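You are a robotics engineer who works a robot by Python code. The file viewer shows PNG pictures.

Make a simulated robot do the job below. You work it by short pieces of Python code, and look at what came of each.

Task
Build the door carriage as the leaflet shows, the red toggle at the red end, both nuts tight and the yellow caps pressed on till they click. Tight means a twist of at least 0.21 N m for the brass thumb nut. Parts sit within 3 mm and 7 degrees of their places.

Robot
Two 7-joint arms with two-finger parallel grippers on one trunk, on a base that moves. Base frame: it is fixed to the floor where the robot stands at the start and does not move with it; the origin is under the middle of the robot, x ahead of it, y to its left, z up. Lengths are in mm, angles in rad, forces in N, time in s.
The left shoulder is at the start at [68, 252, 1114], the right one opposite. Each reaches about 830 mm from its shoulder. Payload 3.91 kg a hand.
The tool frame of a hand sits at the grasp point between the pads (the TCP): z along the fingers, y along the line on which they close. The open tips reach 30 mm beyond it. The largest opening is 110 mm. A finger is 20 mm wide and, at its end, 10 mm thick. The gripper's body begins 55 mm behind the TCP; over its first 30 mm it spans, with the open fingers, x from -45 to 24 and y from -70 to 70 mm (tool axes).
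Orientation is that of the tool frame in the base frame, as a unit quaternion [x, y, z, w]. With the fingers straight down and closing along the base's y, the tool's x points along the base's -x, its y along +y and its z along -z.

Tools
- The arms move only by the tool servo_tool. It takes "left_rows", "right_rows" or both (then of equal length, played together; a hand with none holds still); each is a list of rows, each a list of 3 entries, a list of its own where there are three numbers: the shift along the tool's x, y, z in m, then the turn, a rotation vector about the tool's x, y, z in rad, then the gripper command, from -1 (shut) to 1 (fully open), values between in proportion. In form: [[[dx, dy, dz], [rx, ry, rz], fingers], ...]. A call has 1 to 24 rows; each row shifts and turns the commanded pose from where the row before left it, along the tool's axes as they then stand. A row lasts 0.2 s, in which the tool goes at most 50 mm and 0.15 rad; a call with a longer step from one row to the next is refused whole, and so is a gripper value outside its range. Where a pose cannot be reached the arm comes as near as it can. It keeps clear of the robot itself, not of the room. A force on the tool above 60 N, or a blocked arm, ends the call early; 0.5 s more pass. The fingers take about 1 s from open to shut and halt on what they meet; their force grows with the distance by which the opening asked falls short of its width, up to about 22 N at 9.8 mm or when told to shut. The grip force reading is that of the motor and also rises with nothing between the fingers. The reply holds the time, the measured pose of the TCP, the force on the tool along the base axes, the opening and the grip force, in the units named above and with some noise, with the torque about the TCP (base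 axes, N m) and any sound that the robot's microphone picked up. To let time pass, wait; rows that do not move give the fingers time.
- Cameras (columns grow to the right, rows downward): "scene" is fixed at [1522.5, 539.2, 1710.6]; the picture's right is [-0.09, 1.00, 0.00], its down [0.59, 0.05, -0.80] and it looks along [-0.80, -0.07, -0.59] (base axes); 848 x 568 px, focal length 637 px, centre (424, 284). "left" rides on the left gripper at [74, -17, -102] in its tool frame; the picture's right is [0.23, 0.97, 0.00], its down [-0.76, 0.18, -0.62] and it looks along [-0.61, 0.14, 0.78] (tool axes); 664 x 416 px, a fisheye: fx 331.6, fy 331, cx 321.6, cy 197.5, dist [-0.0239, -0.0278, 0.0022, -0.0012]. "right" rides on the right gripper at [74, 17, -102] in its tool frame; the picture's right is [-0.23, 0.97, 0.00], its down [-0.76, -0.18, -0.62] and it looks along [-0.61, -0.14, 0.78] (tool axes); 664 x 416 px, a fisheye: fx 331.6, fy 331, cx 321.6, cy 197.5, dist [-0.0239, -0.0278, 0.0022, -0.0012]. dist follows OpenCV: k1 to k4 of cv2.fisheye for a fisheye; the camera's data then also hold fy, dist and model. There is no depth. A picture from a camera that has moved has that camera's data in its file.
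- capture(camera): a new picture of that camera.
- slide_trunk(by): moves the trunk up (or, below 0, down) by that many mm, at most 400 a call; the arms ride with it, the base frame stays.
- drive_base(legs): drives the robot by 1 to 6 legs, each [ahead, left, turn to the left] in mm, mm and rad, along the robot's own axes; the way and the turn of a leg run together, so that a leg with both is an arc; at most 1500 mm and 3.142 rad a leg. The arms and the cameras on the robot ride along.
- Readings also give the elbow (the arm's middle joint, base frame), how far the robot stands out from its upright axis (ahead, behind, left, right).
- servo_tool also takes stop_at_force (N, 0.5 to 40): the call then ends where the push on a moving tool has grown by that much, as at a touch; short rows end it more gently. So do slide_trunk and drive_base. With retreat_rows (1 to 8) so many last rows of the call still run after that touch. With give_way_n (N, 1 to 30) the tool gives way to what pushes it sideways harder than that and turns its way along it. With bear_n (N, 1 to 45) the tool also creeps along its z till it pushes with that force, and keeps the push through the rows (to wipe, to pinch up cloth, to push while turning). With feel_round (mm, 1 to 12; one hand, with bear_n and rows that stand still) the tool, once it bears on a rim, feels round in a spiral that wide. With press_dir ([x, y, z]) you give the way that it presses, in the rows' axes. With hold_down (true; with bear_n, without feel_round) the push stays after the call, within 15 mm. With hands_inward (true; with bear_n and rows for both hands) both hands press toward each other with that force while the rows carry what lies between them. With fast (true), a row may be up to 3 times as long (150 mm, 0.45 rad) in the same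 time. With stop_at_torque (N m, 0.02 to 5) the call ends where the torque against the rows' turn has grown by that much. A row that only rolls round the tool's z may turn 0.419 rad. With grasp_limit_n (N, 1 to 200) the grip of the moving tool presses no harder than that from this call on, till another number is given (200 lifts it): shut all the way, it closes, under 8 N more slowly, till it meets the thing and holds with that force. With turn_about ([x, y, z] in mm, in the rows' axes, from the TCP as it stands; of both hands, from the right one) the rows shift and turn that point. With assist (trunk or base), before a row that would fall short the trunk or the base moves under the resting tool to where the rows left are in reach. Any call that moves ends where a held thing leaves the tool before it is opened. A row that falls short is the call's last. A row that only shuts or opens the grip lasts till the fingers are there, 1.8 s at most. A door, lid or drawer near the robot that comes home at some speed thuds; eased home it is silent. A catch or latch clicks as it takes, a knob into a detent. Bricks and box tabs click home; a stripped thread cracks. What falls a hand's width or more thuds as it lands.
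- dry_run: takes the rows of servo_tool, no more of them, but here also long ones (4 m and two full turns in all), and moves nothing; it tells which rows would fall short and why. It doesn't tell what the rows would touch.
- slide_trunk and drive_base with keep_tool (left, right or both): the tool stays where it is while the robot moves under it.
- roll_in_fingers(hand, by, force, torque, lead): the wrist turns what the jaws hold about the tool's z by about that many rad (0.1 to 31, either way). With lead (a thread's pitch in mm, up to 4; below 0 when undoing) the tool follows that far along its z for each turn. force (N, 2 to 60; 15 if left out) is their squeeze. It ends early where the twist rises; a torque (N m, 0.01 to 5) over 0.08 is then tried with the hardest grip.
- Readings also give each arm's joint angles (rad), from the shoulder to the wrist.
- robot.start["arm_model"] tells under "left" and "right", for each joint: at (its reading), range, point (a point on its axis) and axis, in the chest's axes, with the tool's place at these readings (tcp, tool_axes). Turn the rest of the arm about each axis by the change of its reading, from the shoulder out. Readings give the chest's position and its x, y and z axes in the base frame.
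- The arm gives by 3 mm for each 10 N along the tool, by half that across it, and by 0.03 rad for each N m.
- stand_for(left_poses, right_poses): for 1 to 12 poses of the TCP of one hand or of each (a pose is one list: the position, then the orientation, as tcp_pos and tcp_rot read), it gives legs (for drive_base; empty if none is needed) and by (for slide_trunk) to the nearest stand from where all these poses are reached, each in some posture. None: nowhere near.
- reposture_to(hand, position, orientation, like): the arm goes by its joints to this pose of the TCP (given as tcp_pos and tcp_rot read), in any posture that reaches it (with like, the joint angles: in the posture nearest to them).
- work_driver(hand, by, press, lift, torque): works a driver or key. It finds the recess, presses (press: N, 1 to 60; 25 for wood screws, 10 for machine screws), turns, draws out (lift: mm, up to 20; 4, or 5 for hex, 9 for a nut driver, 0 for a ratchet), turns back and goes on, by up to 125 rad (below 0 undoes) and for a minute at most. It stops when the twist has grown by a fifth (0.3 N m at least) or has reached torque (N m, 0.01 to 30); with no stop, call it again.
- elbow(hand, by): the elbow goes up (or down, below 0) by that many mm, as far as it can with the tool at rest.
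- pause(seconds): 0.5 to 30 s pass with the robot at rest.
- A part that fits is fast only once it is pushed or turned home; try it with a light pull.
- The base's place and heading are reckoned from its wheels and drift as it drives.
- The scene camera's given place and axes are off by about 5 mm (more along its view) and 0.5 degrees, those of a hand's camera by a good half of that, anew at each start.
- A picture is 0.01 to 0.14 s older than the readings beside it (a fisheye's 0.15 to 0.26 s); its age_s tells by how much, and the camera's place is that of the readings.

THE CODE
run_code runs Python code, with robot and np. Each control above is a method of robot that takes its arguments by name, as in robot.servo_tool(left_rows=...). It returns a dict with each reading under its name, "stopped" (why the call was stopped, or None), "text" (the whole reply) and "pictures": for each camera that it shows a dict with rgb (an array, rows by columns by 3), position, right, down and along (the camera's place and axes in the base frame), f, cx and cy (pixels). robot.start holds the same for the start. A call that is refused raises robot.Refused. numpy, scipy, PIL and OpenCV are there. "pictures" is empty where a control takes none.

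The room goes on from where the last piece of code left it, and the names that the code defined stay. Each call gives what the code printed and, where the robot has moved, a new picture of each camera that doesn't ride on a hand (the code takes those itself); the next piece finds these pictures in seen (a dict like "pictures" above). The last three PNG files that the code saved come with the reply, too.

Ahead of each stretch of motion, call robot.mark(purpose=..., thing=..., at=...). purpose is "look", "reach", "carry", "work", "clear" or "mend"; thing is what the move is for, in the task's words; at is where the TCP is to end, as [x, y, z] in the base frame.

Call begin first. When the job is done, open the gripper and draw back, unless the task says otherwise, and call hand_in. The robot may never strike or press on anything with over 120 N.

Request:
begin()

```text
The code runs in /workdir/runs/start0.
time_s: 0.0
left_tcp_pos: [436.2, 203.9, 1148.9]
left_tcp_rot: [-0.001, 1.0, -0.001, 0.0]
left_force: [0.4, -0.4, 0.4]
left_moment: [-0.03, 0.03, 0.01]
left_width: 110.0
left_grip_force: 0.0
left_joint angles: [2.403, 0.747, -1.292, 1.855, -1.168, 1.967, -1.916]
left_elbow: [314.7, 455.7, 1207.9]
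right_tcp_pos: [467.4, -148.9, 1125.6]
right_tcp_rot: [0.001, 1.0, 0.0, 0.0]
right_force: [-0.1, -0.4, 0.8]
right_moment: [-0.01, 0.01, 0.01]
right_width: 110.2
right_grip_force: 0.1
right_joint angles: [2.379, 0.588, -1.363, 1.738, -1.239, 1.89, -1.909]
right_elbow: [346.8, -414.0, 1208.5]
trunk travel left (down, up): [-379.0, 136.0]
robot x, y, heading: [3.1, -1.9, -0.001]
stands out: [516.0, 298.0, 530.0, 482.0]
chest position: [50.5, -1.1, 1124.4]
chest axes: [[0.8774, 0.0, -0.4797], [0.0, 1.0, 0.0], [0.4797, 0.0, 0.8774]]
at 0 s; pictures: scene
```

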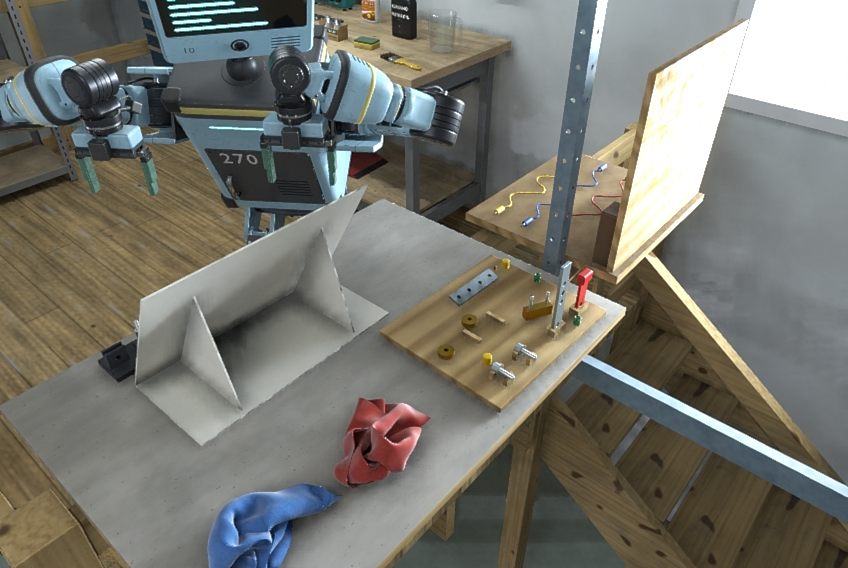

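```python
from PIL import Image
import cv2, json
print(robot.start.keys())
print(robot.start['arm_model'])
P={}
for c in ['scene','left','right']:
    r=robot.capture(camera=c)
    p=r['pictures'][c]
    P[c]=p
    print(c,{k:v for k,v in p.items() if k!='rgb'})
im=Image.fromarray(P['scene']['rgb']).crop((370,230,640,420)).resize((1350,950),Image.BICUBIC); im.save('a.png')
for c in ['left','right']:
    Image.fromarray(P[c]['rgb']).resize((1328,832),Image.BICUBIC).save(c+'.png')
```

```text
dict_keys(['stopped', 'text', 'time_s', 'left_tcp_pos', 'left_tcp_rot', 'left_force', 'left_moment', 'left_width', 'left_grip_force', 'left_joint angles', 'left_elbow', 'right_tcp_pos', 'right_tcp_rot', 'right_force', 'right_moment', 'right_width', 'right_grip_force', 'right_joint angles', 'right_elbow', 'trunk travel left (down, up)', 'robot x, y, heading', 'stands out', 'chest position', 'chest axes', 'pictures', 'arm_model'])
{'left': {'at': [2.40314, 0.74752, -1.29207, 1.85459, -1.1671, 1.96734, -1.91567], 'range': [[-1.15192, 2.96706], [-0.40143, 2.56563], [-2.56563, 2.56563], [0.03491, 2.51327], [-2.86234, 2.86234], [-2.00713, 2.00713], [-3.00197, 3.00197]], 'point': [[20.0, 182.0, 0.0], [20.0, 252.0, 0.0], [69.3, 319.9, 54.1], [191.4, 457.1, 200.5], [216.3, 385.5, 269.9], [234.9, 204.4, 372.3], [261.3, 204.3, 324.0]], 'axis': [[0.0, -1.0, 0.0], [-0.7395, 0.0, 0.6732], [-0.4937, -0.6798, -0.5423], [0.8368, -0.2018, -0.5089], [-0.0889, 0.8672, -0.49], [0.8255, 0.3394, 0.451], [-0.4798, 0.0011, 0.8774]], 'slides': [False, False, False, False, False, False, False], 'tcp': [326.1, 204.1, 205.6], 'tool_axes': [[-0.8774, -0.0015, -0.4798], [-0.0008, 1.0, -0.0017], [0.4798, -0.0011, -0.8774]]}, 'right': {'at': [2.37923, 0.58748, -1.36345, 1.7387, -1.23918, 1.88949, -1.90939], 'range':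 [[-1.15192, 2.96706], [-0.40143, 2.56563], [-2.56563, 2.56563], [0.03491, 2.51327], [-2.86234, 2.86234], [-2.00713, 2.00713], [-3.00197, 3.00197]], 'point': [[20.0, -182.0, 0.0], [20.0, -252.0, 0.0], [77.4, -307.3, 60.1], [218.1, -412.0, 216.4], [248.6, -336.3, 278.8], [275.1, -149.2, 367.8], [301.4, -149.2, 319.6]], 'axis': [[0.0, -1.0, 0.0], [0.7233, 0.0, -0.6906], [0.5748, -0.5543, 0.602], [-0.7865, -0.1713, 0.5933], [0.1265, 0.8957, 0.4263], [-0.8276, 0.3322, -0.4524], [0.4797, 0.0, -0.8774]], 'slides': [False, False, False, False, False, False, False], 'tcp': [366.2, -149.2, 201.1], 'tool_axes': [[-0.8774, 0.0002, -0.4797], [0.0001, 1.0, 0.0001], [0.4797, 0.0, -0.8774]]}}
scene {'position': array([1522.5,  539.2, 1710.6]), 'right': array([-0.088 ,  0.9961,  0.    ]), 'down': array([ 0.5924,  0.0523, -0.804 ]), 'along': array([-0.8008, -0.0707, -0.5947]), 'f': 636.8, 'cx': 424.0, 'cy': 284.0, 'age_s': 0.053}
left {'position': array([ 362.1,  186.4, 1248.8]), 'right': array([-2.289e-01,  9.734e-01, -2.000e-04]), 'down': array([0.7614, 0.1791, 0.6231]), 'along': array([ 0.6065,  0.1424, -0.7822]), 'f': 331.6, 'cx': 321.6, 'cy': 197.5, 'fy': 331.0, 'dist': array([-0.0239, -0.0278,  0.0022, -0.0012]), 'model': 'fisheye', 'age_s': 0.167}
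right {'position': array([ 394. , -132.2, 1227. ]), 'right': array([ 0.2274,  0.9738, -0.001 ]), 'down': array([ 0.7616, -0.1772,  0.6233]), 'along': array([ 0.6068, -0.1425, -0.7819]), 'f': 331.6, 'cx': 321.6, 'cy': 197.5, 'fy': 331.0, 'dist': array([-0.0239, -0.0278,  0.0022, -0.0012]), 'model': 'fisheye', 'age_s': 0.231}
at 0 s; pictures: a.png, left.png, right.png
```

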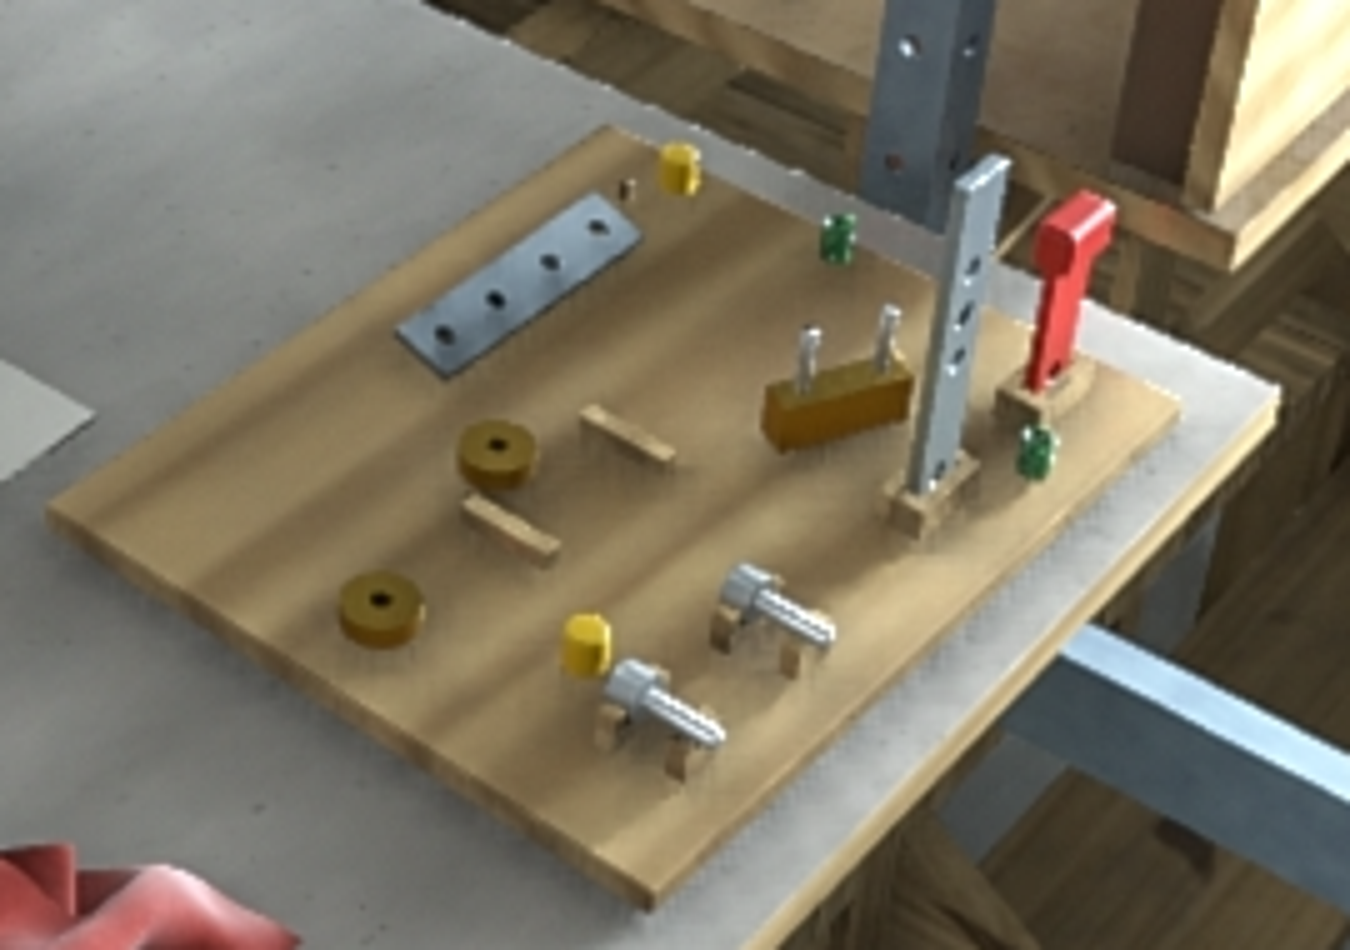

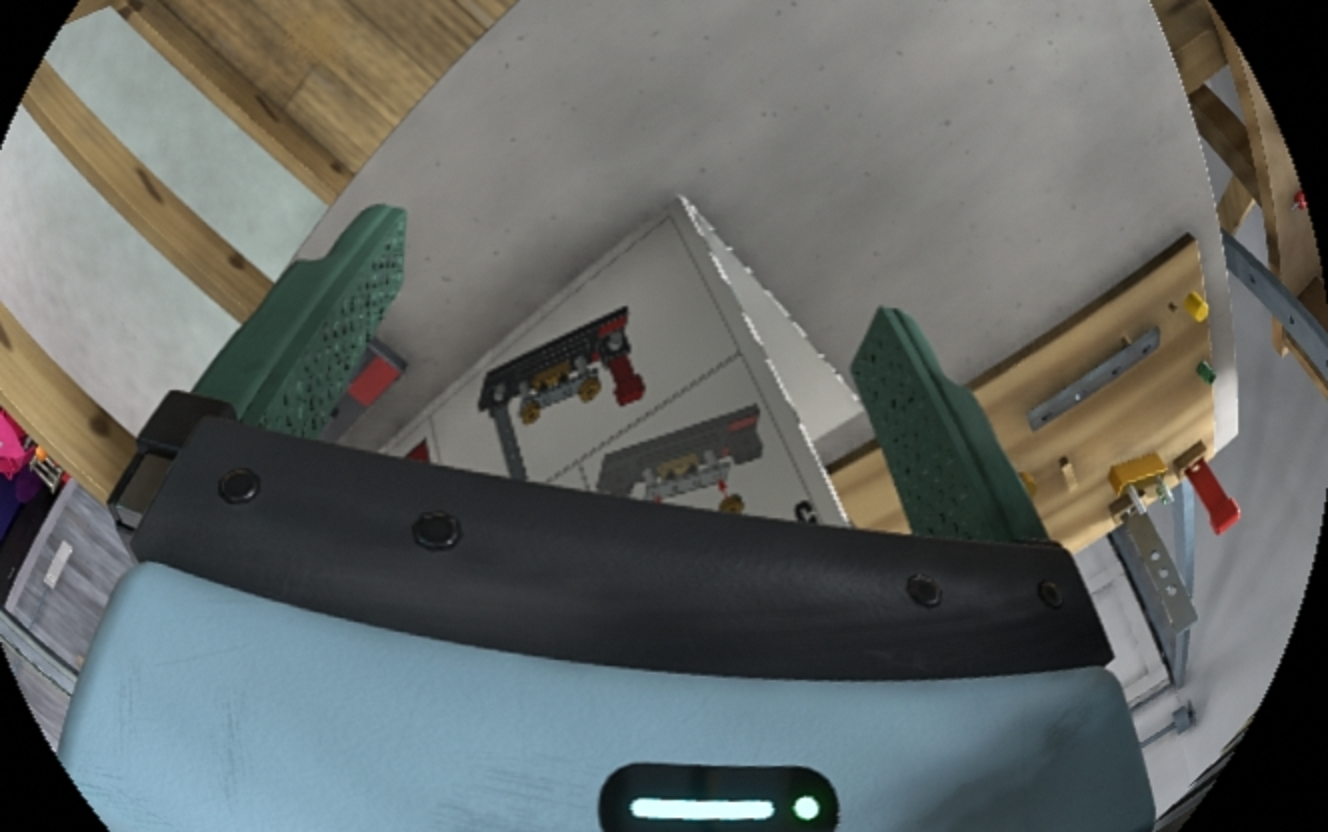

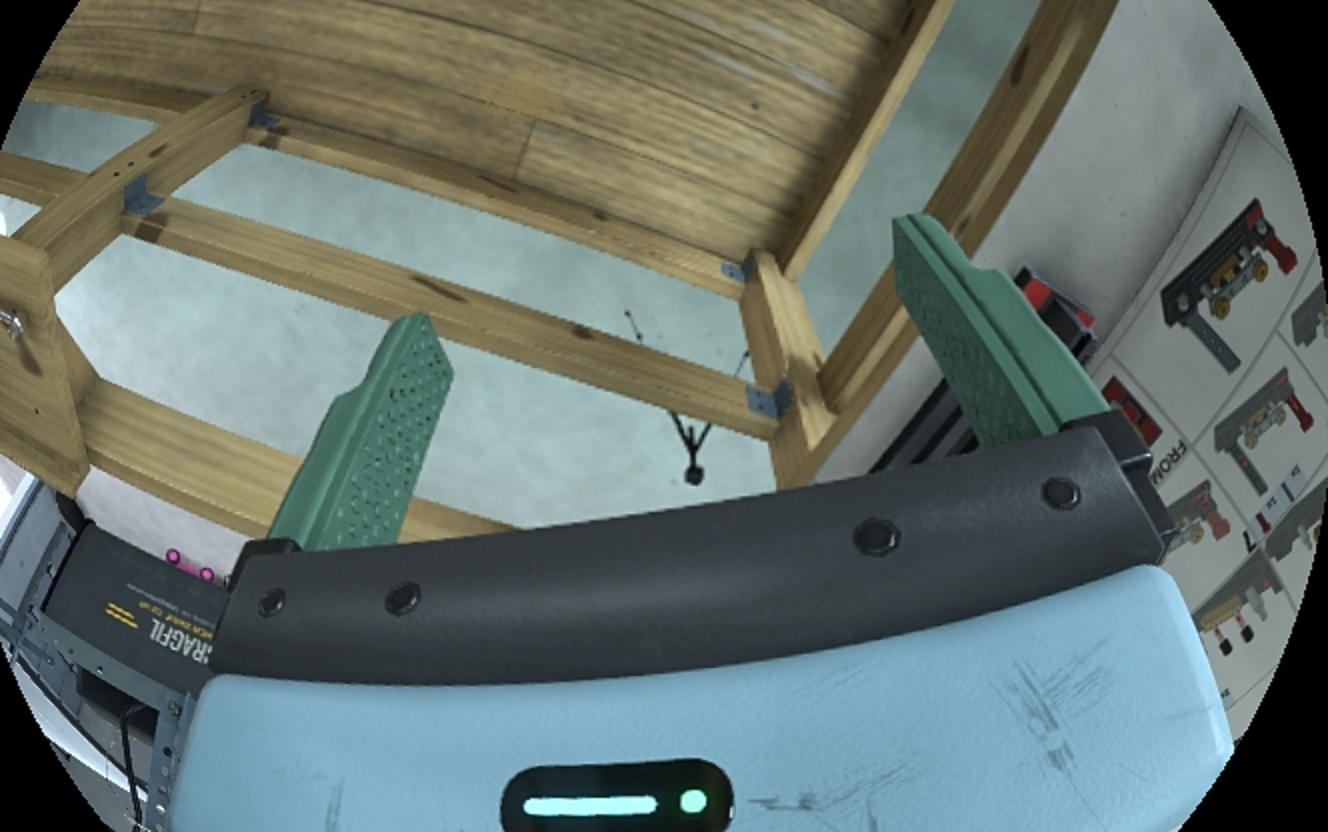

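```python
from scipy.spatial.transform import Rotation as R
from scipy.optimize import least_squares
def ray(p,u,v):
    if p.get('model')=='fisheye':
        x=(u-p['cx'])/p['f']; y=(v-p['cy'])/p['fy']
        td=np.hypot(x,y); k=p['dist']; t=td
        for _ in range(30):
            f=t*(1+k[0]*t**2+k[1]*t**4+k[2]*t**6+k[3]*t**8)-td
            df=1+3*k[0]*t**2+5*k[1]*t**4+7*k[2]*t**6+9*k[3]*t**8
            t-=f/df
        s=np.sin(t)/max(td,1e-9)
        d=np.array([x*s,y*s,np.cos(t)])
    else:
        d=np.array([(u-p['cx'])/p['f'],(v-p['cy'])/p['f'],1.0])
    w=d[0]*np.array(p['right'])+d[1]*np.array(p['down'])+d[2]*np.array(p['along'])
    return np.array(p['position'],float), w/np.linalg.norm(w)
def proj(p,X):
    X=np.asarray(X,float); d=X-np.array(p['position'])
    x=d@np.array(p['right']); y=d@np.array(p['down']); z=d@np.array(p['along'])
    if p.get('model')=='fisheye':
        r=np.hypot(x,y); t=np.arctan2(r,z); k=p['dist']
        td=t*(1+k[0]*t**2+k[1]*t**4+k[2]*t**6+k[3]*t**8)
        return np.stack([p['cx']+p['f']*td*x/np.maximum(r,1e-9), p['cy']+p['fy']*td*y/np.maximum(r,1e-9)],-1)
    return np.stack([p['cx']+p['f']*x/z,p['cy']+p['f']*y/z],-1)
def onz(p,u,v,z):
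    o,d=ray(p,u,v); return o+d*(z-o[2])/d[2]
def tri(obs):
    A=np.zeros((3,3)); b=np.zeros(3); rs=[]
    for p,u,v in obs:
        o,d=ray(p,u,v); M=np.eye(3)-np.outer(d,d); A+=M; b+=M@o; rs.append((o,M))
    X=np.linalg.solve(A,b)
    return X,[round(float(np.linalg.norm(M@(X-o))),1) for o,M in rs]
np.set_printoptions(precision=3,suppress=True,linewidth=160)
S=P['scene'];L=P['left'];Rr=P['right']
def sc(u,v): return (S,370+(u+.5)/5-.5,230+(v+.5)/5-.5)
def h(p,u,v): return (p,(u+.5)/2-.5,(v+.5)/2-.5)
print('board corner',tri([sc(607,127),h(L,1192,236)]))
print('cap',tri([sc(679,168),h(L,1196,305)]))
print('green',tri([sc(838,238),h(L,1205,372)]))
print('red top',tri([sc(1078,212),h(L,1230,522)]))
print('leaflet top corner',tri([(S,367,186),h(L,850,524)]))
print('leaflet base corner',tri([h(Rr,1241,106),h(L,679,196)]))
print('red end',tri([h(Rr,1040,292),h(L,372,380)]))
```

```text
board corner (array([380.262, 578.389, 941.87 ]), [7.3, 7.3])
cap (array([422.524, 608.404, 952.136]), [6.4, 6.4])
green (array([467.627, 671.705, 952.504]), [6.5, 6.5])
red top (array([ 551.935,  747.288, 1030.797]), [5.1, 5.1])
leaflet top corner (array([ 478.545,  308.86 , 1137.649]), [33.8, 33.8])
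leaflet base corner (array([478.476, 231.765, 933.744]), [1.3, 1.3])
red end (array([625.012,  70.01 , 921.575]), [14.6, 14.6])
at 0 s; pictures: none, as the robot has not moved
```

```python
def ortho(p,z,x0,x1,y0,y1,s=1.0):
    # top view: up = +x, left=+y
    xs=np.arange(x1,x0,-1/s); ys=np.arange(y1,y0,-1/s)
    X,Y=np.meshgrid(xs,ys,indexing='ij')
    W=np.stack([X,Y,np.full_like(X,z)],-1)
    uv=proj(p,W).astype(np.float32)
    return cv2.remap(p['rgb'],uv[...,0],uv[...,1],cv2.INTER_CUBIC)
def grid(im,x0,x1,y0,y1,s,step=100):
    im=im.copy()
    for x in range(int(np.ceil(x0/step))*step,int(x1),step):
        v=int((x1-x)*s); cv2.line(im,(0,v),(im.shape[1],v),(0,255,255),1); cv2.putText(im,'x%d'%x,(2,v-2),0,0.45,(255,0,0),1)
    for y in range(int(np.ceil(y0/step))*step,int(y1),step):
        u=int((y1-y)*s); cv2.line(im,(u,0),(u,im.shape[0]),(0,255,255),1); cv2.putText(im,'y%d'%y,(u+2,12),0,0.45,(255,0,0),1)
    return im
b=(-100,1300,-400,1100)
for n,p in P.items():
    Image.fromarray(grid(ortho(p,930,*b,0.7),*b,0.7)).save('o_'+n+'.png')
```

```text
at 0 s; pictures: o_scene.png, o_left.png, o_right.png
```

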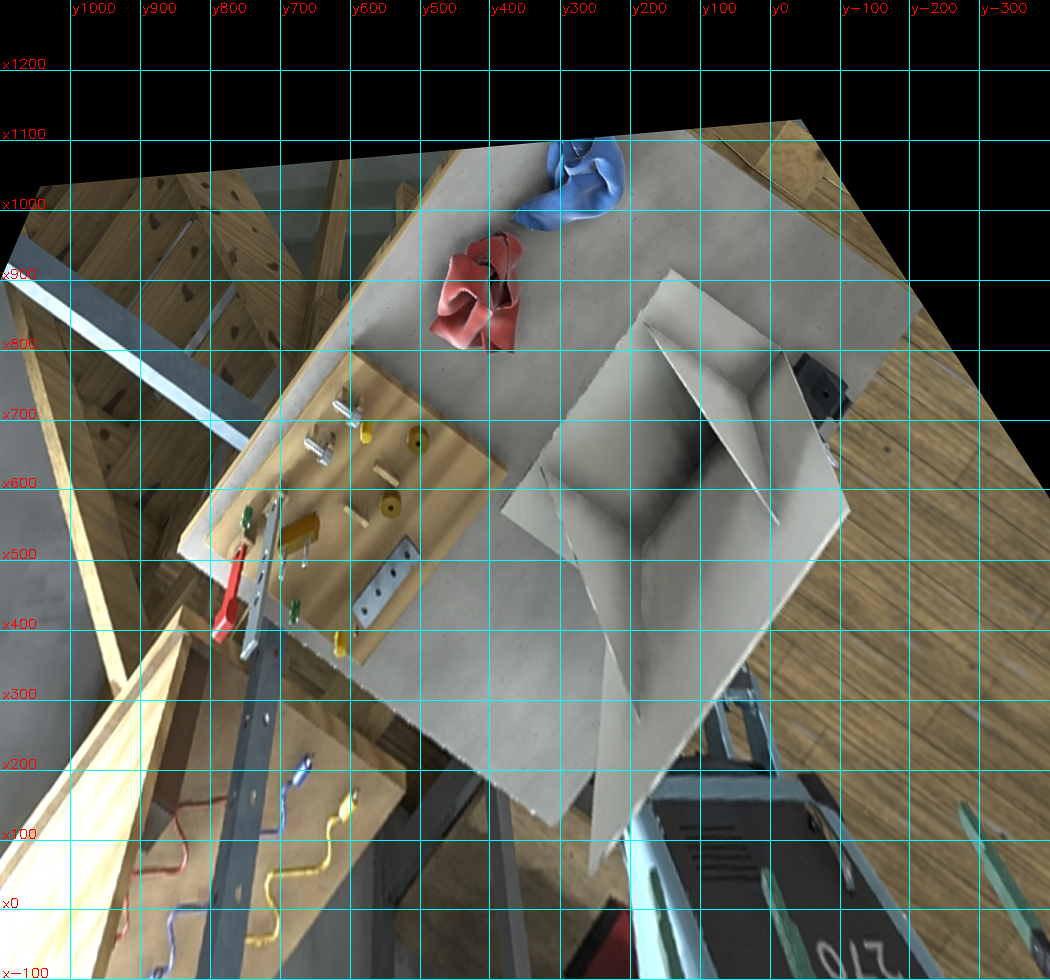

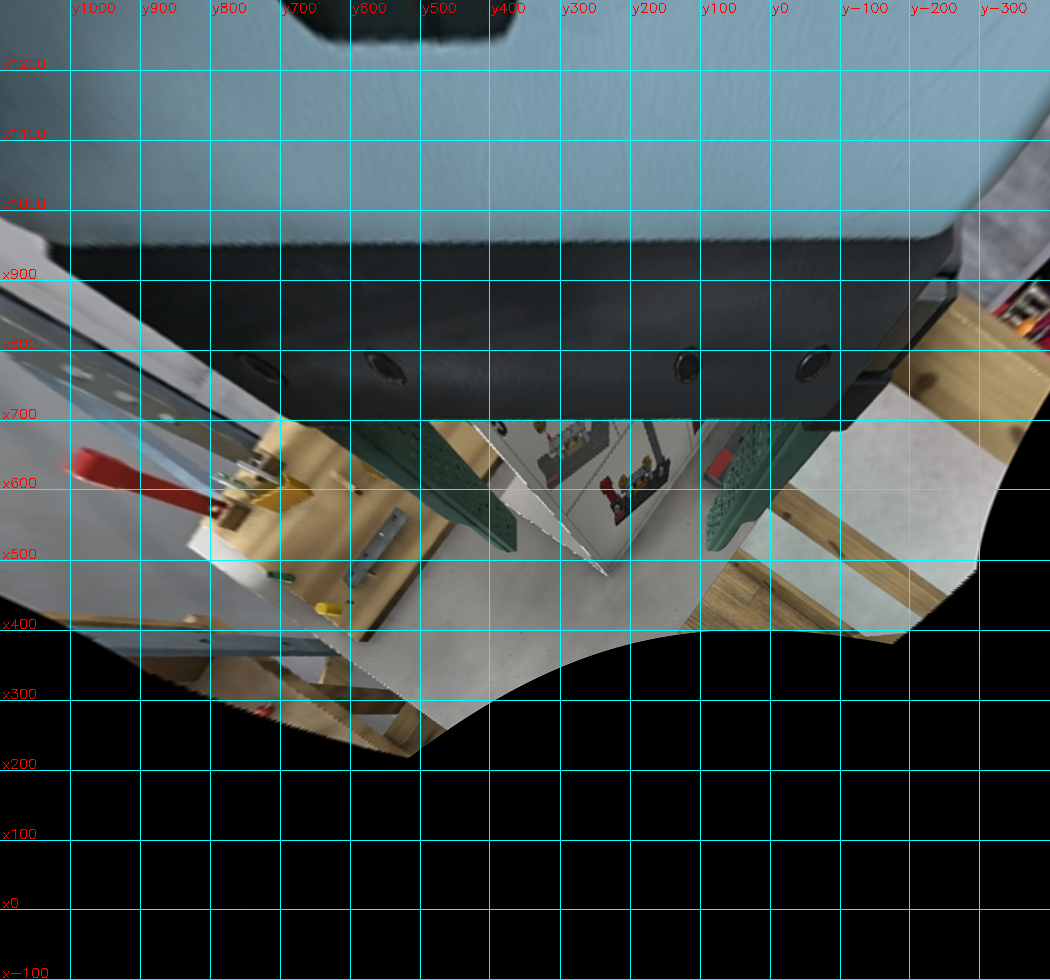

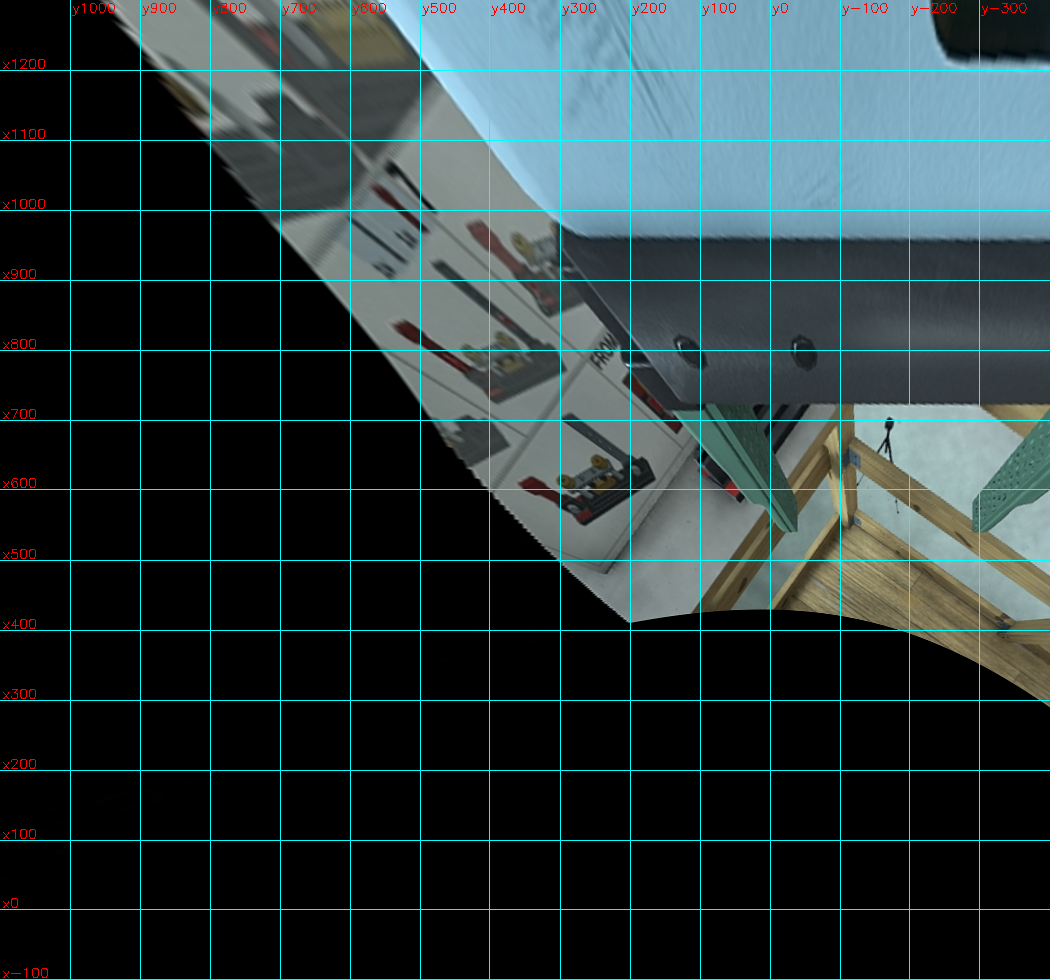

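```python
HD=np.radians(54.6)
U=np.array([np.cos(HD),np.sin(HD),0]); V=np.array([-np.sin(HD),np.cos(HD),0]); Z=np.array([0,0,1.])
T=np.stack([U,V,Z],1)  # table->base
def t2b(x): return T@np.asarray(x,float)
def b2t(x): return T.T@np.asarray(x,float)
for n,uv in dict(tl=(385,199),fr=(0,407),bl=(626,308),lf_r=(136,384),lf_rb=(203,444),lf_lb=(389,314)).items():
    print(n,b2t(onz(S,*uv,938)))
def onplane(p,u,v,X0,n):
    o,d=ray(p,u,v); return o+d*((np.asarray(X0)-o)@n)/(d@n)
vr=b2t(onz(S,136,384,938))[1]; vl=b2t(onz(S,389,314,938))[1]
print('top r',b2t(onplane(S,141,298,t2b([0,vr,0]),V)),'top l',b2t(onplane(S,367,186,t2b([0,vl,0]),V)))
for uv in [(270,120),(745,265),(500,185),(0,75)]:
    print('floor edge',b2t(onz(*h(Rr,*uv),0)))
v0=b2t(onz(*h(Rr,745,275),0))[1]
for uv in [(130,205),(770,400),(100,400),(400,505),(10,320)]:
    print('rail',b2t(onplane(*h(Rr,*uv),t2b([0,v0,0]),V)))
Image.fromarray(S['rgb']).crop((60,270,260,420)).resize((1200,900),Image.BICUBIC).save('a.png')
Image.fromarray(S['rgb']).crop((0,0,480,300)).resize((1440,900),Image.BICUBIC).save('b.png')
```

```text
tl [339.25   73.923 938.   ]
fr [ 339.052 -833.476  938.   ]
bl [993.163  60.902 938.   ]
lf_r [ 458.71  -663.646  938.   ]
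lf_rb [ 653.636 -664.007  938.   ]
lf_lb [ 655.63  -251.052  938.   ]
top r [ 601.924 -663.646 1192.949] top l [ 615.985 -251.052 1198.643]
floor edge [-506.102 -919.488    0.   ]
floor edge [ 553.187 -900.706    0.   ]
floor edge [  25.842 -918.513    0.   ]
floor edge [-1678.007  -911.673     0.   ]
rail [-541.058 -922.081  450.582]
rail [ 548.935 -922.081  425.866]
rail [-297.715 -922.081  825.307]
rail [  74.893 -922.081  813.72 ]
rail [-534.079 -922.081  776.109]
at 0 s; pictures: a.png, b.png
```

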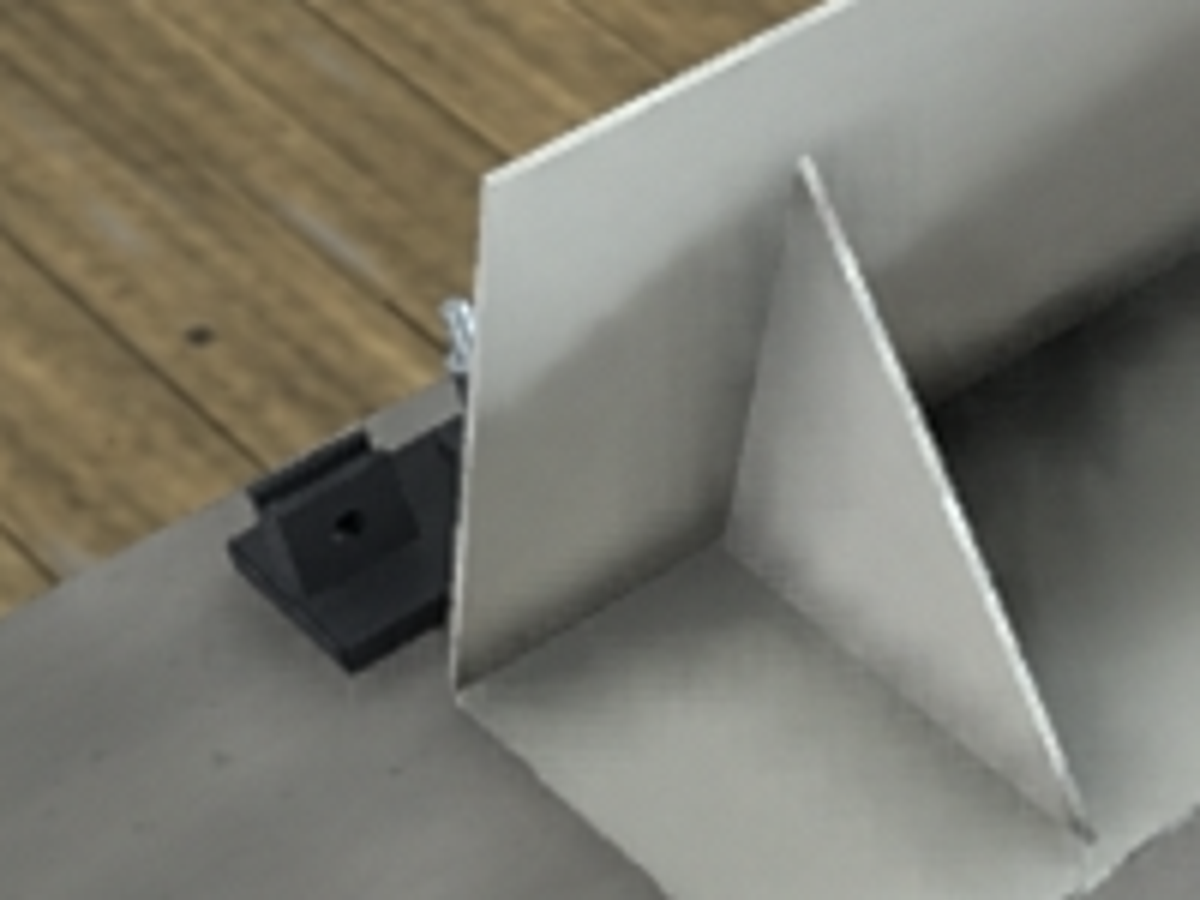

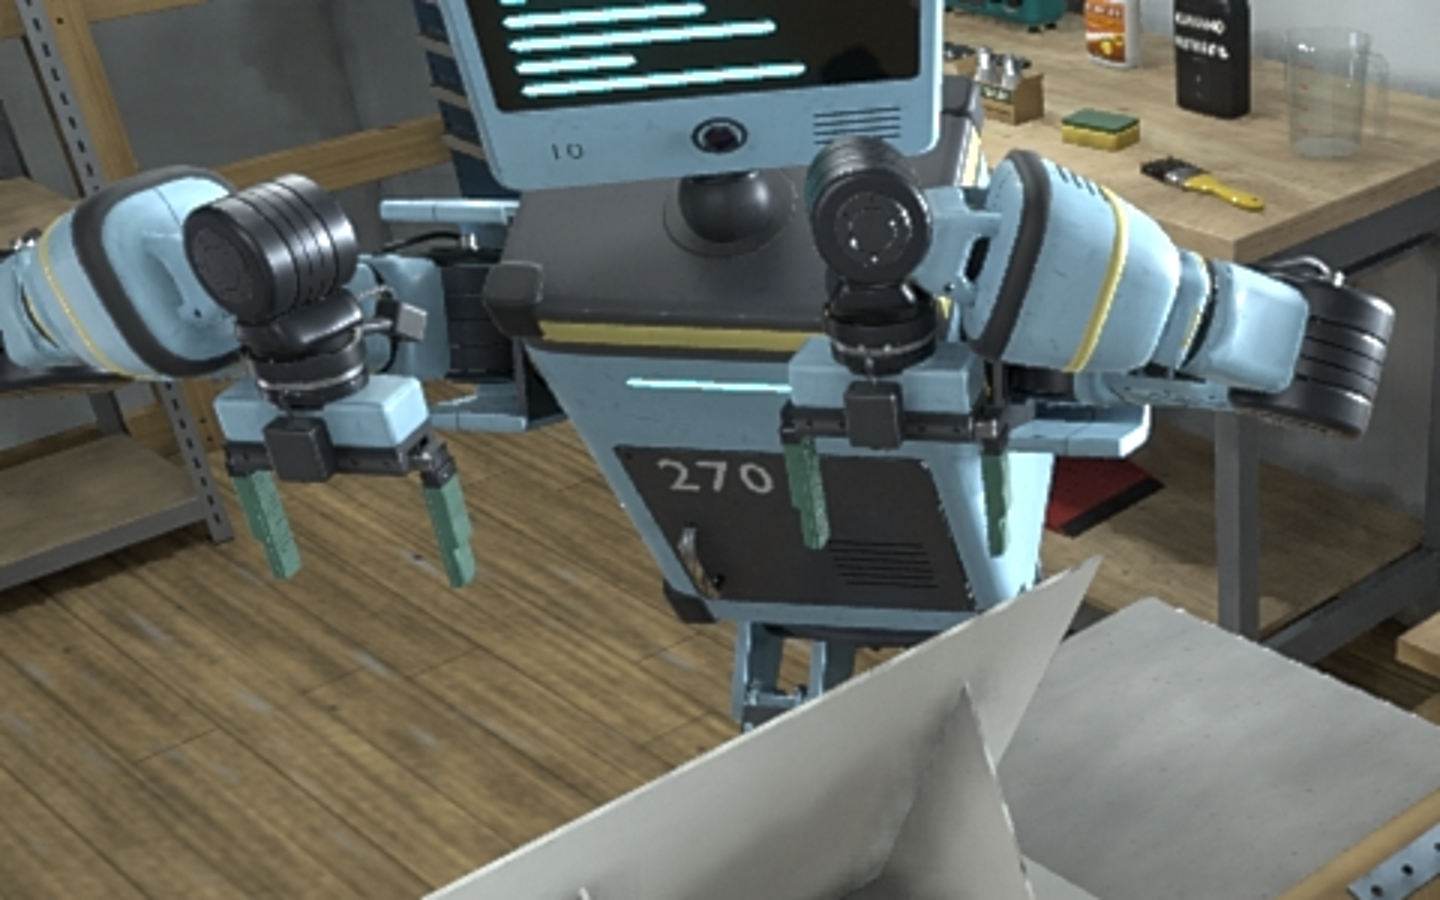

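```python
def Rtool(yaw=0,pitch=0,roll=0):
    """table frame: fingers down, closing along v at yaw 0; pitch tilts fingers forward(+u after yaw); roll about tool z"""
    R0=np.diag([-1.,1,-1])
    return T@R.from_euler('z',yaw,degrees=True).as_matrix()@R.from_euler('y',-pitch,degrees=True).as_matrix()@R0@R.from_euler('z',roll,degrees=True).as_matrix()
def pose(pt,Rm): return list(map(float,t2b(pt)))+list(map(float,R.from_matrix(Rm).as_quat()))
parts=dict(cap1=(679,180),green1=(838,250),strip=(520,285),nut1=(497,460),nut2=(381,615),cap2=(586,660),pin1=(640,720),pin2=(755,625),block=(838,415),bar=(930,505),toggle=(1045,400),green2=(1037,465))
for n,uv in parts.items():
    x=b2t(onz(*sc(*uv),952)); print(n,x)
for n in ['strip','block','pin1','toggle','green2']:
    x=b2t(onz(*sc(*parts[n]),952))+[0,0,30]
    r=robot.stand_for(left_poses=[pose(x,Rtool())])
    print(n,r['text'])
```

```text
cap1 [743.507  10.896 952.   ]
green1 [820.7    11.609 952.   ]
strip [737.066 -90.797 952.   ]
nut1 [ 795.836 -183.375  952.   ]
nut2 [ 816.075 -277.039  952.   ]
cap2 [ 883.995 -248.99   952.   ]
pin1 [ 914.982 -260.887  952.   ]
pin2 [ 918.443 -196.487  952.   ]
block [877.819 -78.702 952.   ]
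bar [ 931.427 -101.35   952.   ]
toggle [932.794 -19.96  952.   ]
green2 [949.74  -55.955 952.   ]
strip legs: [[75.0, 0.0, 0.0]]
by: 0.0
block legs: [[225.0, 0.0, 0.0]]
by: 0.0
pin1 legs: [[225.0, 0.0, 0.0], [0.0, 0.0, -0.262]]
by: 0.0
toggle legs: [[75.0, 300.0, 0.0]]
by: 100.0
green2 legs: [[0.0, 300.0, 0.0], [0.0, 0.0, -0.262]]
by: 0.0
at 0 s; pictures: scene
```

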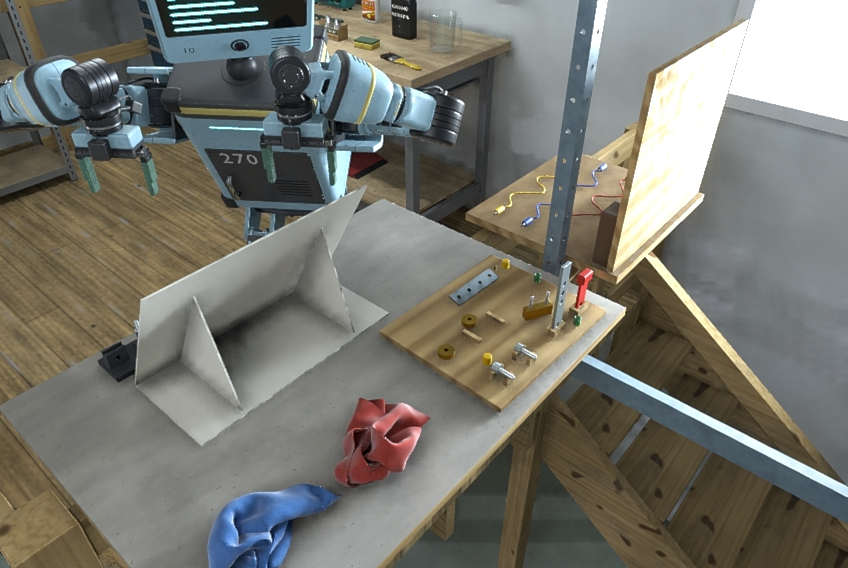

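```python
from scipy.spatial.transform import Slerp
ST=dict(robot.start)
def upd(r):
    for k,v in r.items():
        if k!='pictures': ST[k]=v
    return r
def cur(hand):
    return np.array(ST[hand+'_tcp_pos'],float), R.from_quat(ST[hand+'_tcp_rot']).as_matrix()
GR={'left':1.0,'right':1.0}
def g_of(w): return float(np.clip(w/55.-1,-1,1))
def mkrows(p0,R0,poses):
    rows=[];p=p0;Rm=R0
    for q,Rq,g in poses:
        d=Rm.T@(q-p)/1000; r=R.from_matrix(Rm.T@Rq).as_rotvec()
        rows.append([list(map(float,d)),list(map(float,r)),float(g)]); p=q;Rm=Rq
    return rows
def plan(hand,wps,step=40,rstep=0.14,smooth=True,start=None):
    """wps: list of (pos table frame, Rm or None, grip or None)"""
    p0,R0=cur(hand) if start is None else start
    ps=[p0];Rs=[R0];gs=[GR[hand]]
    for w in wps:
        ps.append(t2b(w[0])); Rs.append(Rs[-1] if len(w)<2 or w[1] is None else w[1]); gs.append(gs[-1] if len(w)<3 or w[2] is None else w[2])
    ts=[0]
    for i in range(1,len(ps)):
        ts.append(ts[-1]+max(np.linalg.norm(ps[i]-ps[i-1])/step,R.from_matrix(Rs[i-1].T@Rs[i]).magnitude()/rstep,1e-3))
    ts=np.array(ts); n=int(np.ceil(ts[-1]-1e-6)); sl=Slerp(ts,R.from_matrix(np.array(Rs))); ps=np.array(ps)
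    if smooth: tt=np.linspace(0,ts[-1],n+1)[1:]
    else: tt=np.concatenate([np.linspace(ts[i-1],ts[i],int(np.ceil(ts[i]-ts[i-1]-1e-6))+1)[1:] for i in range(1,len(ts))])
    out=[]
    for t in tt:
        t=min(t,ts[-1]); q=np.array([np.interp(t,ts,ps[:,k]) for k in range(3)])
        i=int(np.clip(np.searchsorted(ts,t-1e-9),1,len(ts)-1))
        out.append((q,sl(t).as_matrix(),gs[i]))
    return mkrows(p0,R0,out)
def report(hand,r=None):
    p,Rm=cur(hand)
    print(hand,'tcp',b2t(p).round(1),'z',b2t(Rm[:,2]),'y',b2t(Rm[:,1]),'F',b2t(ST[hand+'_force']).round(1),'M',b2t(ST[hand+'_moment']).round(2),'w',ST[hand+'_width'],'gf',ST[hand+'_grip_force'],'stop',ST.get('stopped'),'t',ST['time_s'])
def extra(r):
    ls=[l for l in r['text'].split('\n') if not any(l.startswith(k) for k in ['time_s','left_','right_','trunk travel','robot x','stands out','chest '])]
    if ls: print('  >>',' | '.join(ls))
def go(hand,wps,step=40,rstep=0.14,smooth=True,hold=0,quiet=False,start=None,**kw):
    rows=plan(hand,wps,step,rstep,smooth,start)
    rows+= [[[0,0,0],[0,0,0],rows[-1][2]]]*hold
    for i in range(0,len(rows),24):
        r=upd(robot.servo_tool(**{hand+'_rows':rows[i:i+24]},**kw)); GR[hand]=rows[min(i+23,len(rows)-1)][2]
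        extra(r)
        if r['stopped']: break
    if not quiet: report(hand)
    return r
def dry(hand,wps):
    rows=plan(hand,wps,step=100,rstep=0.4,smooth=False)
    r=robot.dry_run(**{hand+'_rows':rows}); print(len(rows),'rows:',r['text']); return r
CAM={'left':np.array([74,-17,-102.]),'right':np.array([74,17,-102.])}
PICS={}
def snap(c,name=None,n=4):
    ps=[robot.capture(camera=c)['pictures'][c] for _ in range(n+1)][1:]
    p=dict(ps[-1]); p['rgb']=np.mean([q['rgb'].astype(float) for q in ps],0).round().astype(np.uint8)
    for k in ['position','right','down','along']: p[k]=np.mean([q[k] for q in ps],0)
    if c!='scene': p['tcp']=cur(c)
    if name: PICS[name]=p
    return p
def rect(p,O,ex,ey,w,hh,s):
    xs=np.arange(0,w,1/s); ys=np.arange(0,hh,1/s)
    X,Y=np.meshgrid(xs,ys)
    W=t2b(O)+X[...,None]*t2b(ex)+Y[...,None]*t2b(ey)
    uv=proj(p,W).astype(np.float32)
    return cv2.remap(p['rgb'],uv[...,0],uv[...,1],cv2.INTER_LANCZOS4)
Rl=Rtool(yaw=10,pitch=38)
cam=np.array([265,-460,1215.])
tcp=cam-b2t(Rl@CAM['right']); print(tcp)
dry('right',[(tcp,Rl)])
robot.mark(purpose='look',thing='leaflet',at=list(t2b(tcp)))
r=go('right',[(tcp,Rl)]); print(r['text'], r['pictures'].keys())
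p=snap('right','lf0')
Image.fromarray(p['rgb'][::-1,::-1]).resize((1328,832),Image.BICUBIC).save('a.png')
Image.fromarray(rect(p,[620,-235,1215],[0,-1,0],[-.5,0,-.866],450,340,3)).save('b.png')
```

```text
[ 387.222 -455.711 1180.182]
4 rows: right hand would fall short: row 4 (row 4: joint 7 at its end (1 is at the shoulder); short by 26.0 mm and 0.14 rad; another posture of the arm reaches the last pose; with assist the robot looks for a place from which the rows are in reach)
  >> right hand out of reach, approached as far as the arm can: row 10 (row 10: joint 7 at its end (1 is at the shoulder); short by 26.0 mm and 0.14 rad) | right joints allow a turn about the tool's z of: [5.934, 0.0]
right tcp [ 362.4 -459.7 1174.5] z [ 0.564  0.068 -0.823] y [-0.06   0.997  0.041] F [-1.6 -0.   0.3] M [ 0.    0.   -0.02] w 110.2 gf 0.0 stop None t 2.5
time_s: 2.5
left_tcp_pos: [435.9, 203.6, 1149.2]
left_tcp_rot: [-0.001, 1.0, 0.0, 0.0]
left_force: [-0.8, 0.0, 0.1]
left_moment: [-0.02, 0.01, -0.01]
left_width: 110.0
left_grip_force: 0.0
left_joint angles: [2.405, 0.747, -1.292, 1.854, -1.166, 1.969, -1.915]
left_elbow: [314.7, 455.7, 1207.9]
right_tcp_pos: [584.6, 29.1, 1174.5]
right_tcp_rot: [-0.458, 0.838, 0.161, 0.25]
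right_force: [-0.9, -1.3, 0.3]
right_moment: [0.0, 0.0, -0.02]
right_width: 110.2
right_grip_force: 0.0
right_joint angles: [2.211, 0.199, -1.08, 1.302, -1.606, 1.504, -3.012]
right_elbow: [395.0, -290.2, 1172.9]
right hand out of reach, approached as far as the arm can: row 10 (row 10: joint 7 at its end (1 is at the shoulder); short by 26.0 mm and 0.14 rad)
right joints allow a turn about the tool's z of: [5.934, 0.0]
trunk travel left (down, up): [-379.0, 136.0]
robot x, y, heading: [3.1, -1.9, -0.001]
stands out: [652.0, 299.0, 529.0, 371.0]
chest position: [50.7, -0.6, 1123.0]
chest axes: [[0.8771, 0.0001, -0.4804], [0.0001, 1.0, 0.0003], [0.4804, -0.0002, 0.8771]] dict_keys([])
at 2 s; pictures: scene, a.png, b.png
```

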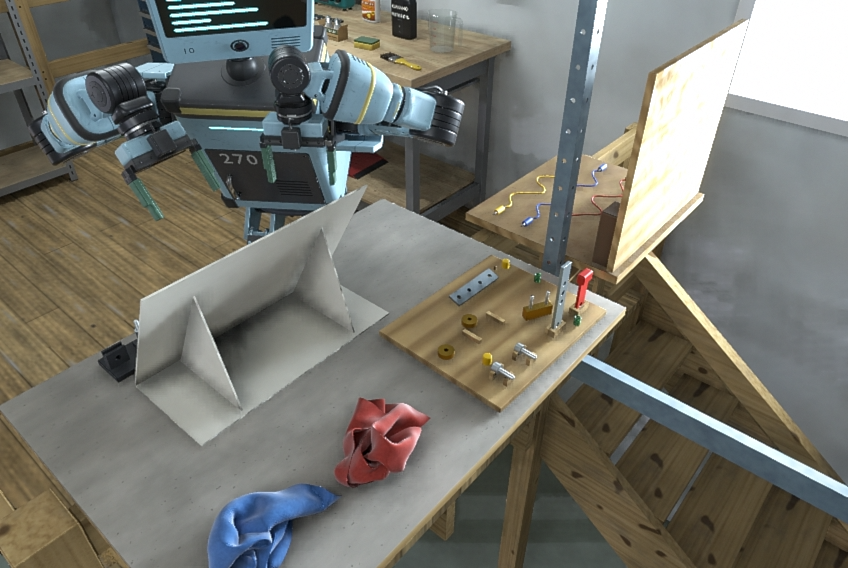

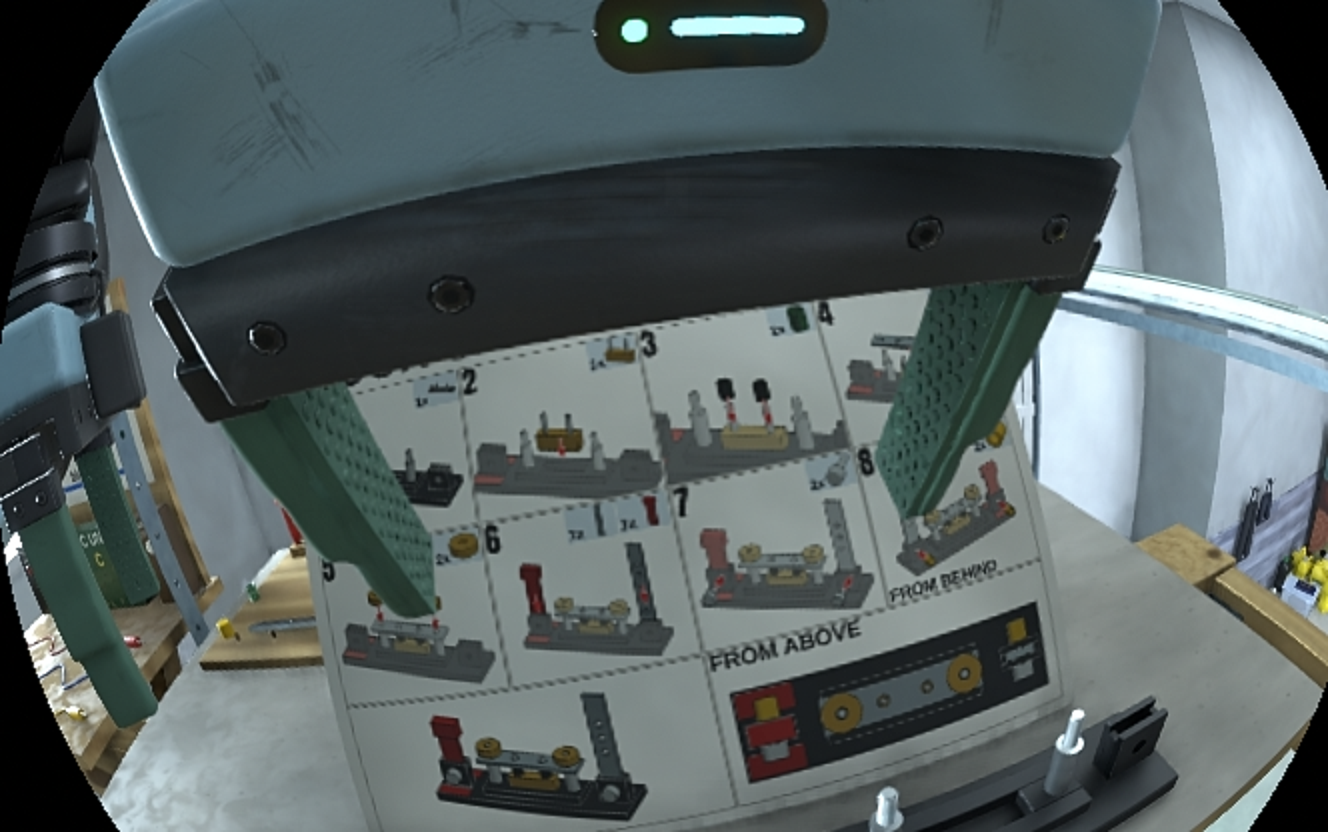

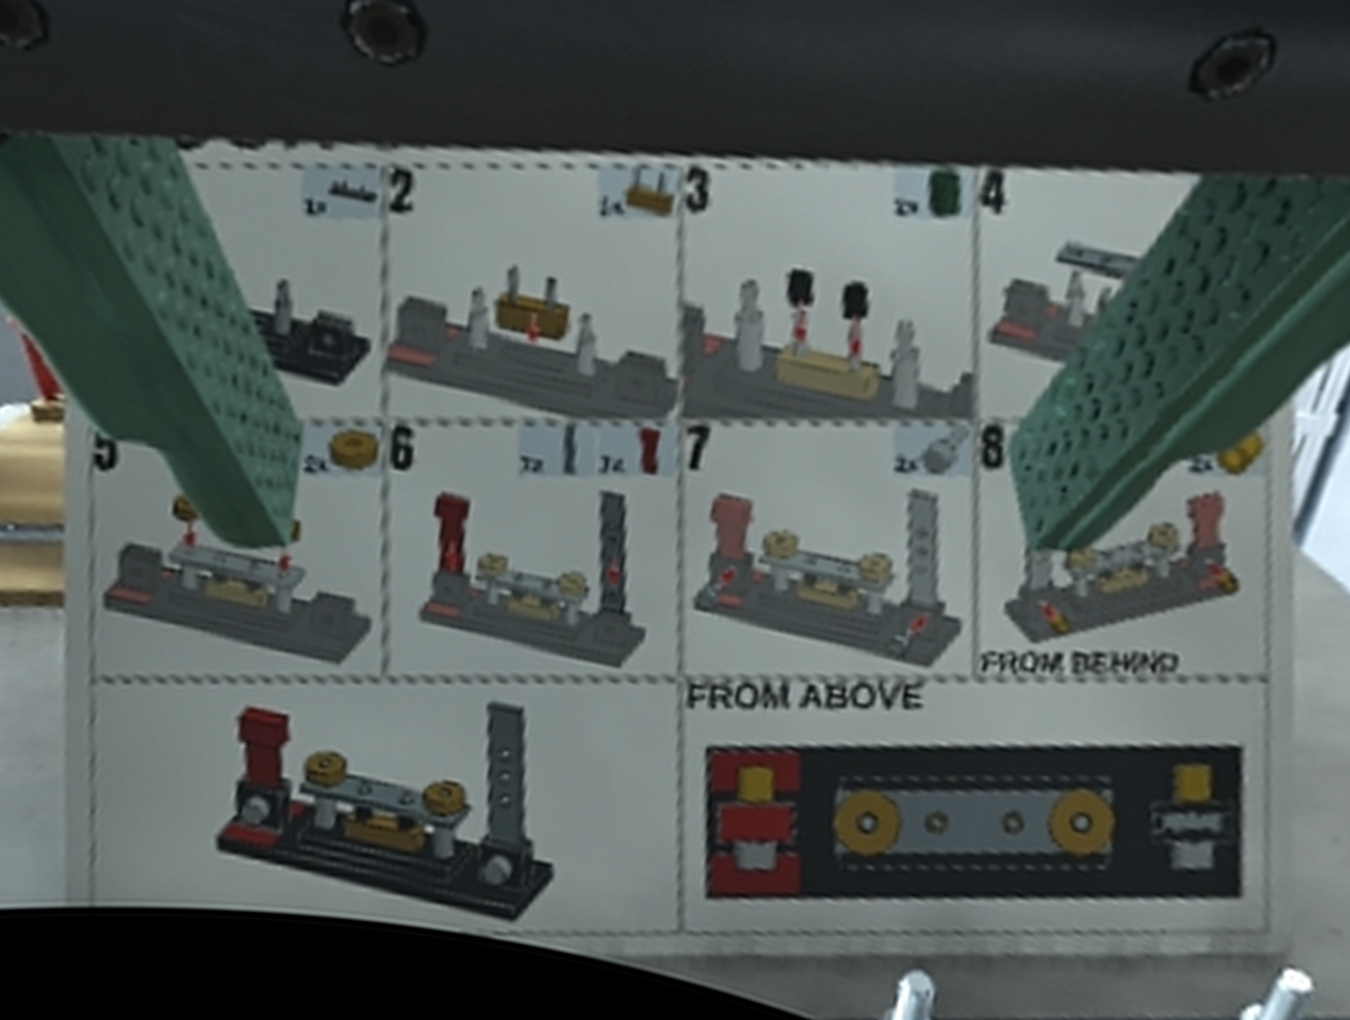

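```python
p=snap('right','lf0',n=12)
im=rect(p,[620,-235,1215],[0,-1,0],[-.5,0,-.866],450,340,6)
def gain(im,g=1.5,gam=0.8): return (np.clip(im/255.*g,0,1)**gam*255).astype(np.uint8)
Image.fromarray(gain(im[1340:1900,350:2560])).resize((1768,448),Image.BICUBIC).save('a.png')
Image.fromarray(gain(im[320:1380,760:2560])).resize((1500,883),Image.BICUBIC).save('b.png')
def draw(p,polys,s=2,crop=None,g=1.0,flip=False):
    im=cv2.resize(gain(p['rgb'],g,0.8),None,fx=s,fy=s,interpolation=cv2.INTER_CUBIC)
    for pl,col in polys:
        pl=np.asarray(pl,float)
        if len(pl)==1:
            uv=(proj(p,pl@T.T)[0]+.5)*s-.5; cv2.drawMarker(im,tuple(int(round(x)) for x in uv),col,cv2.MARKER_CROSS,9,1); continue
        pts=np.concatenate([np.linspace(pl[i],pl[i+1],10) for i in range(len(pl)-1)])
        uv=(proj(p,pts@T.T)+.5)*s-.5
        cv2.polylines(im,[(uv*16).round().astype(np.int32)],False,col,1,cv2.LINE_AA,4)
    if crop: im=im[int(crop[1]*s):int(crop[3]*s),int(crop[0]*s):int(crop[2]*s)]
    return im[::-1,::-1] if flip else im
pl=[([[340,70,938],[340,-833,938]],(255,0,0)),([[340,70,0],[340,-833,0],[340,-833,938]],(0,255,0)),([[550,70,0],[550,-900,0],[550,-900,938]],(0,0,255))]
Image.fromarray(draw(Rr,pl)).save('c.png')
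```

```text
at 2 s; pictures: a.png, b.png, c.png
```

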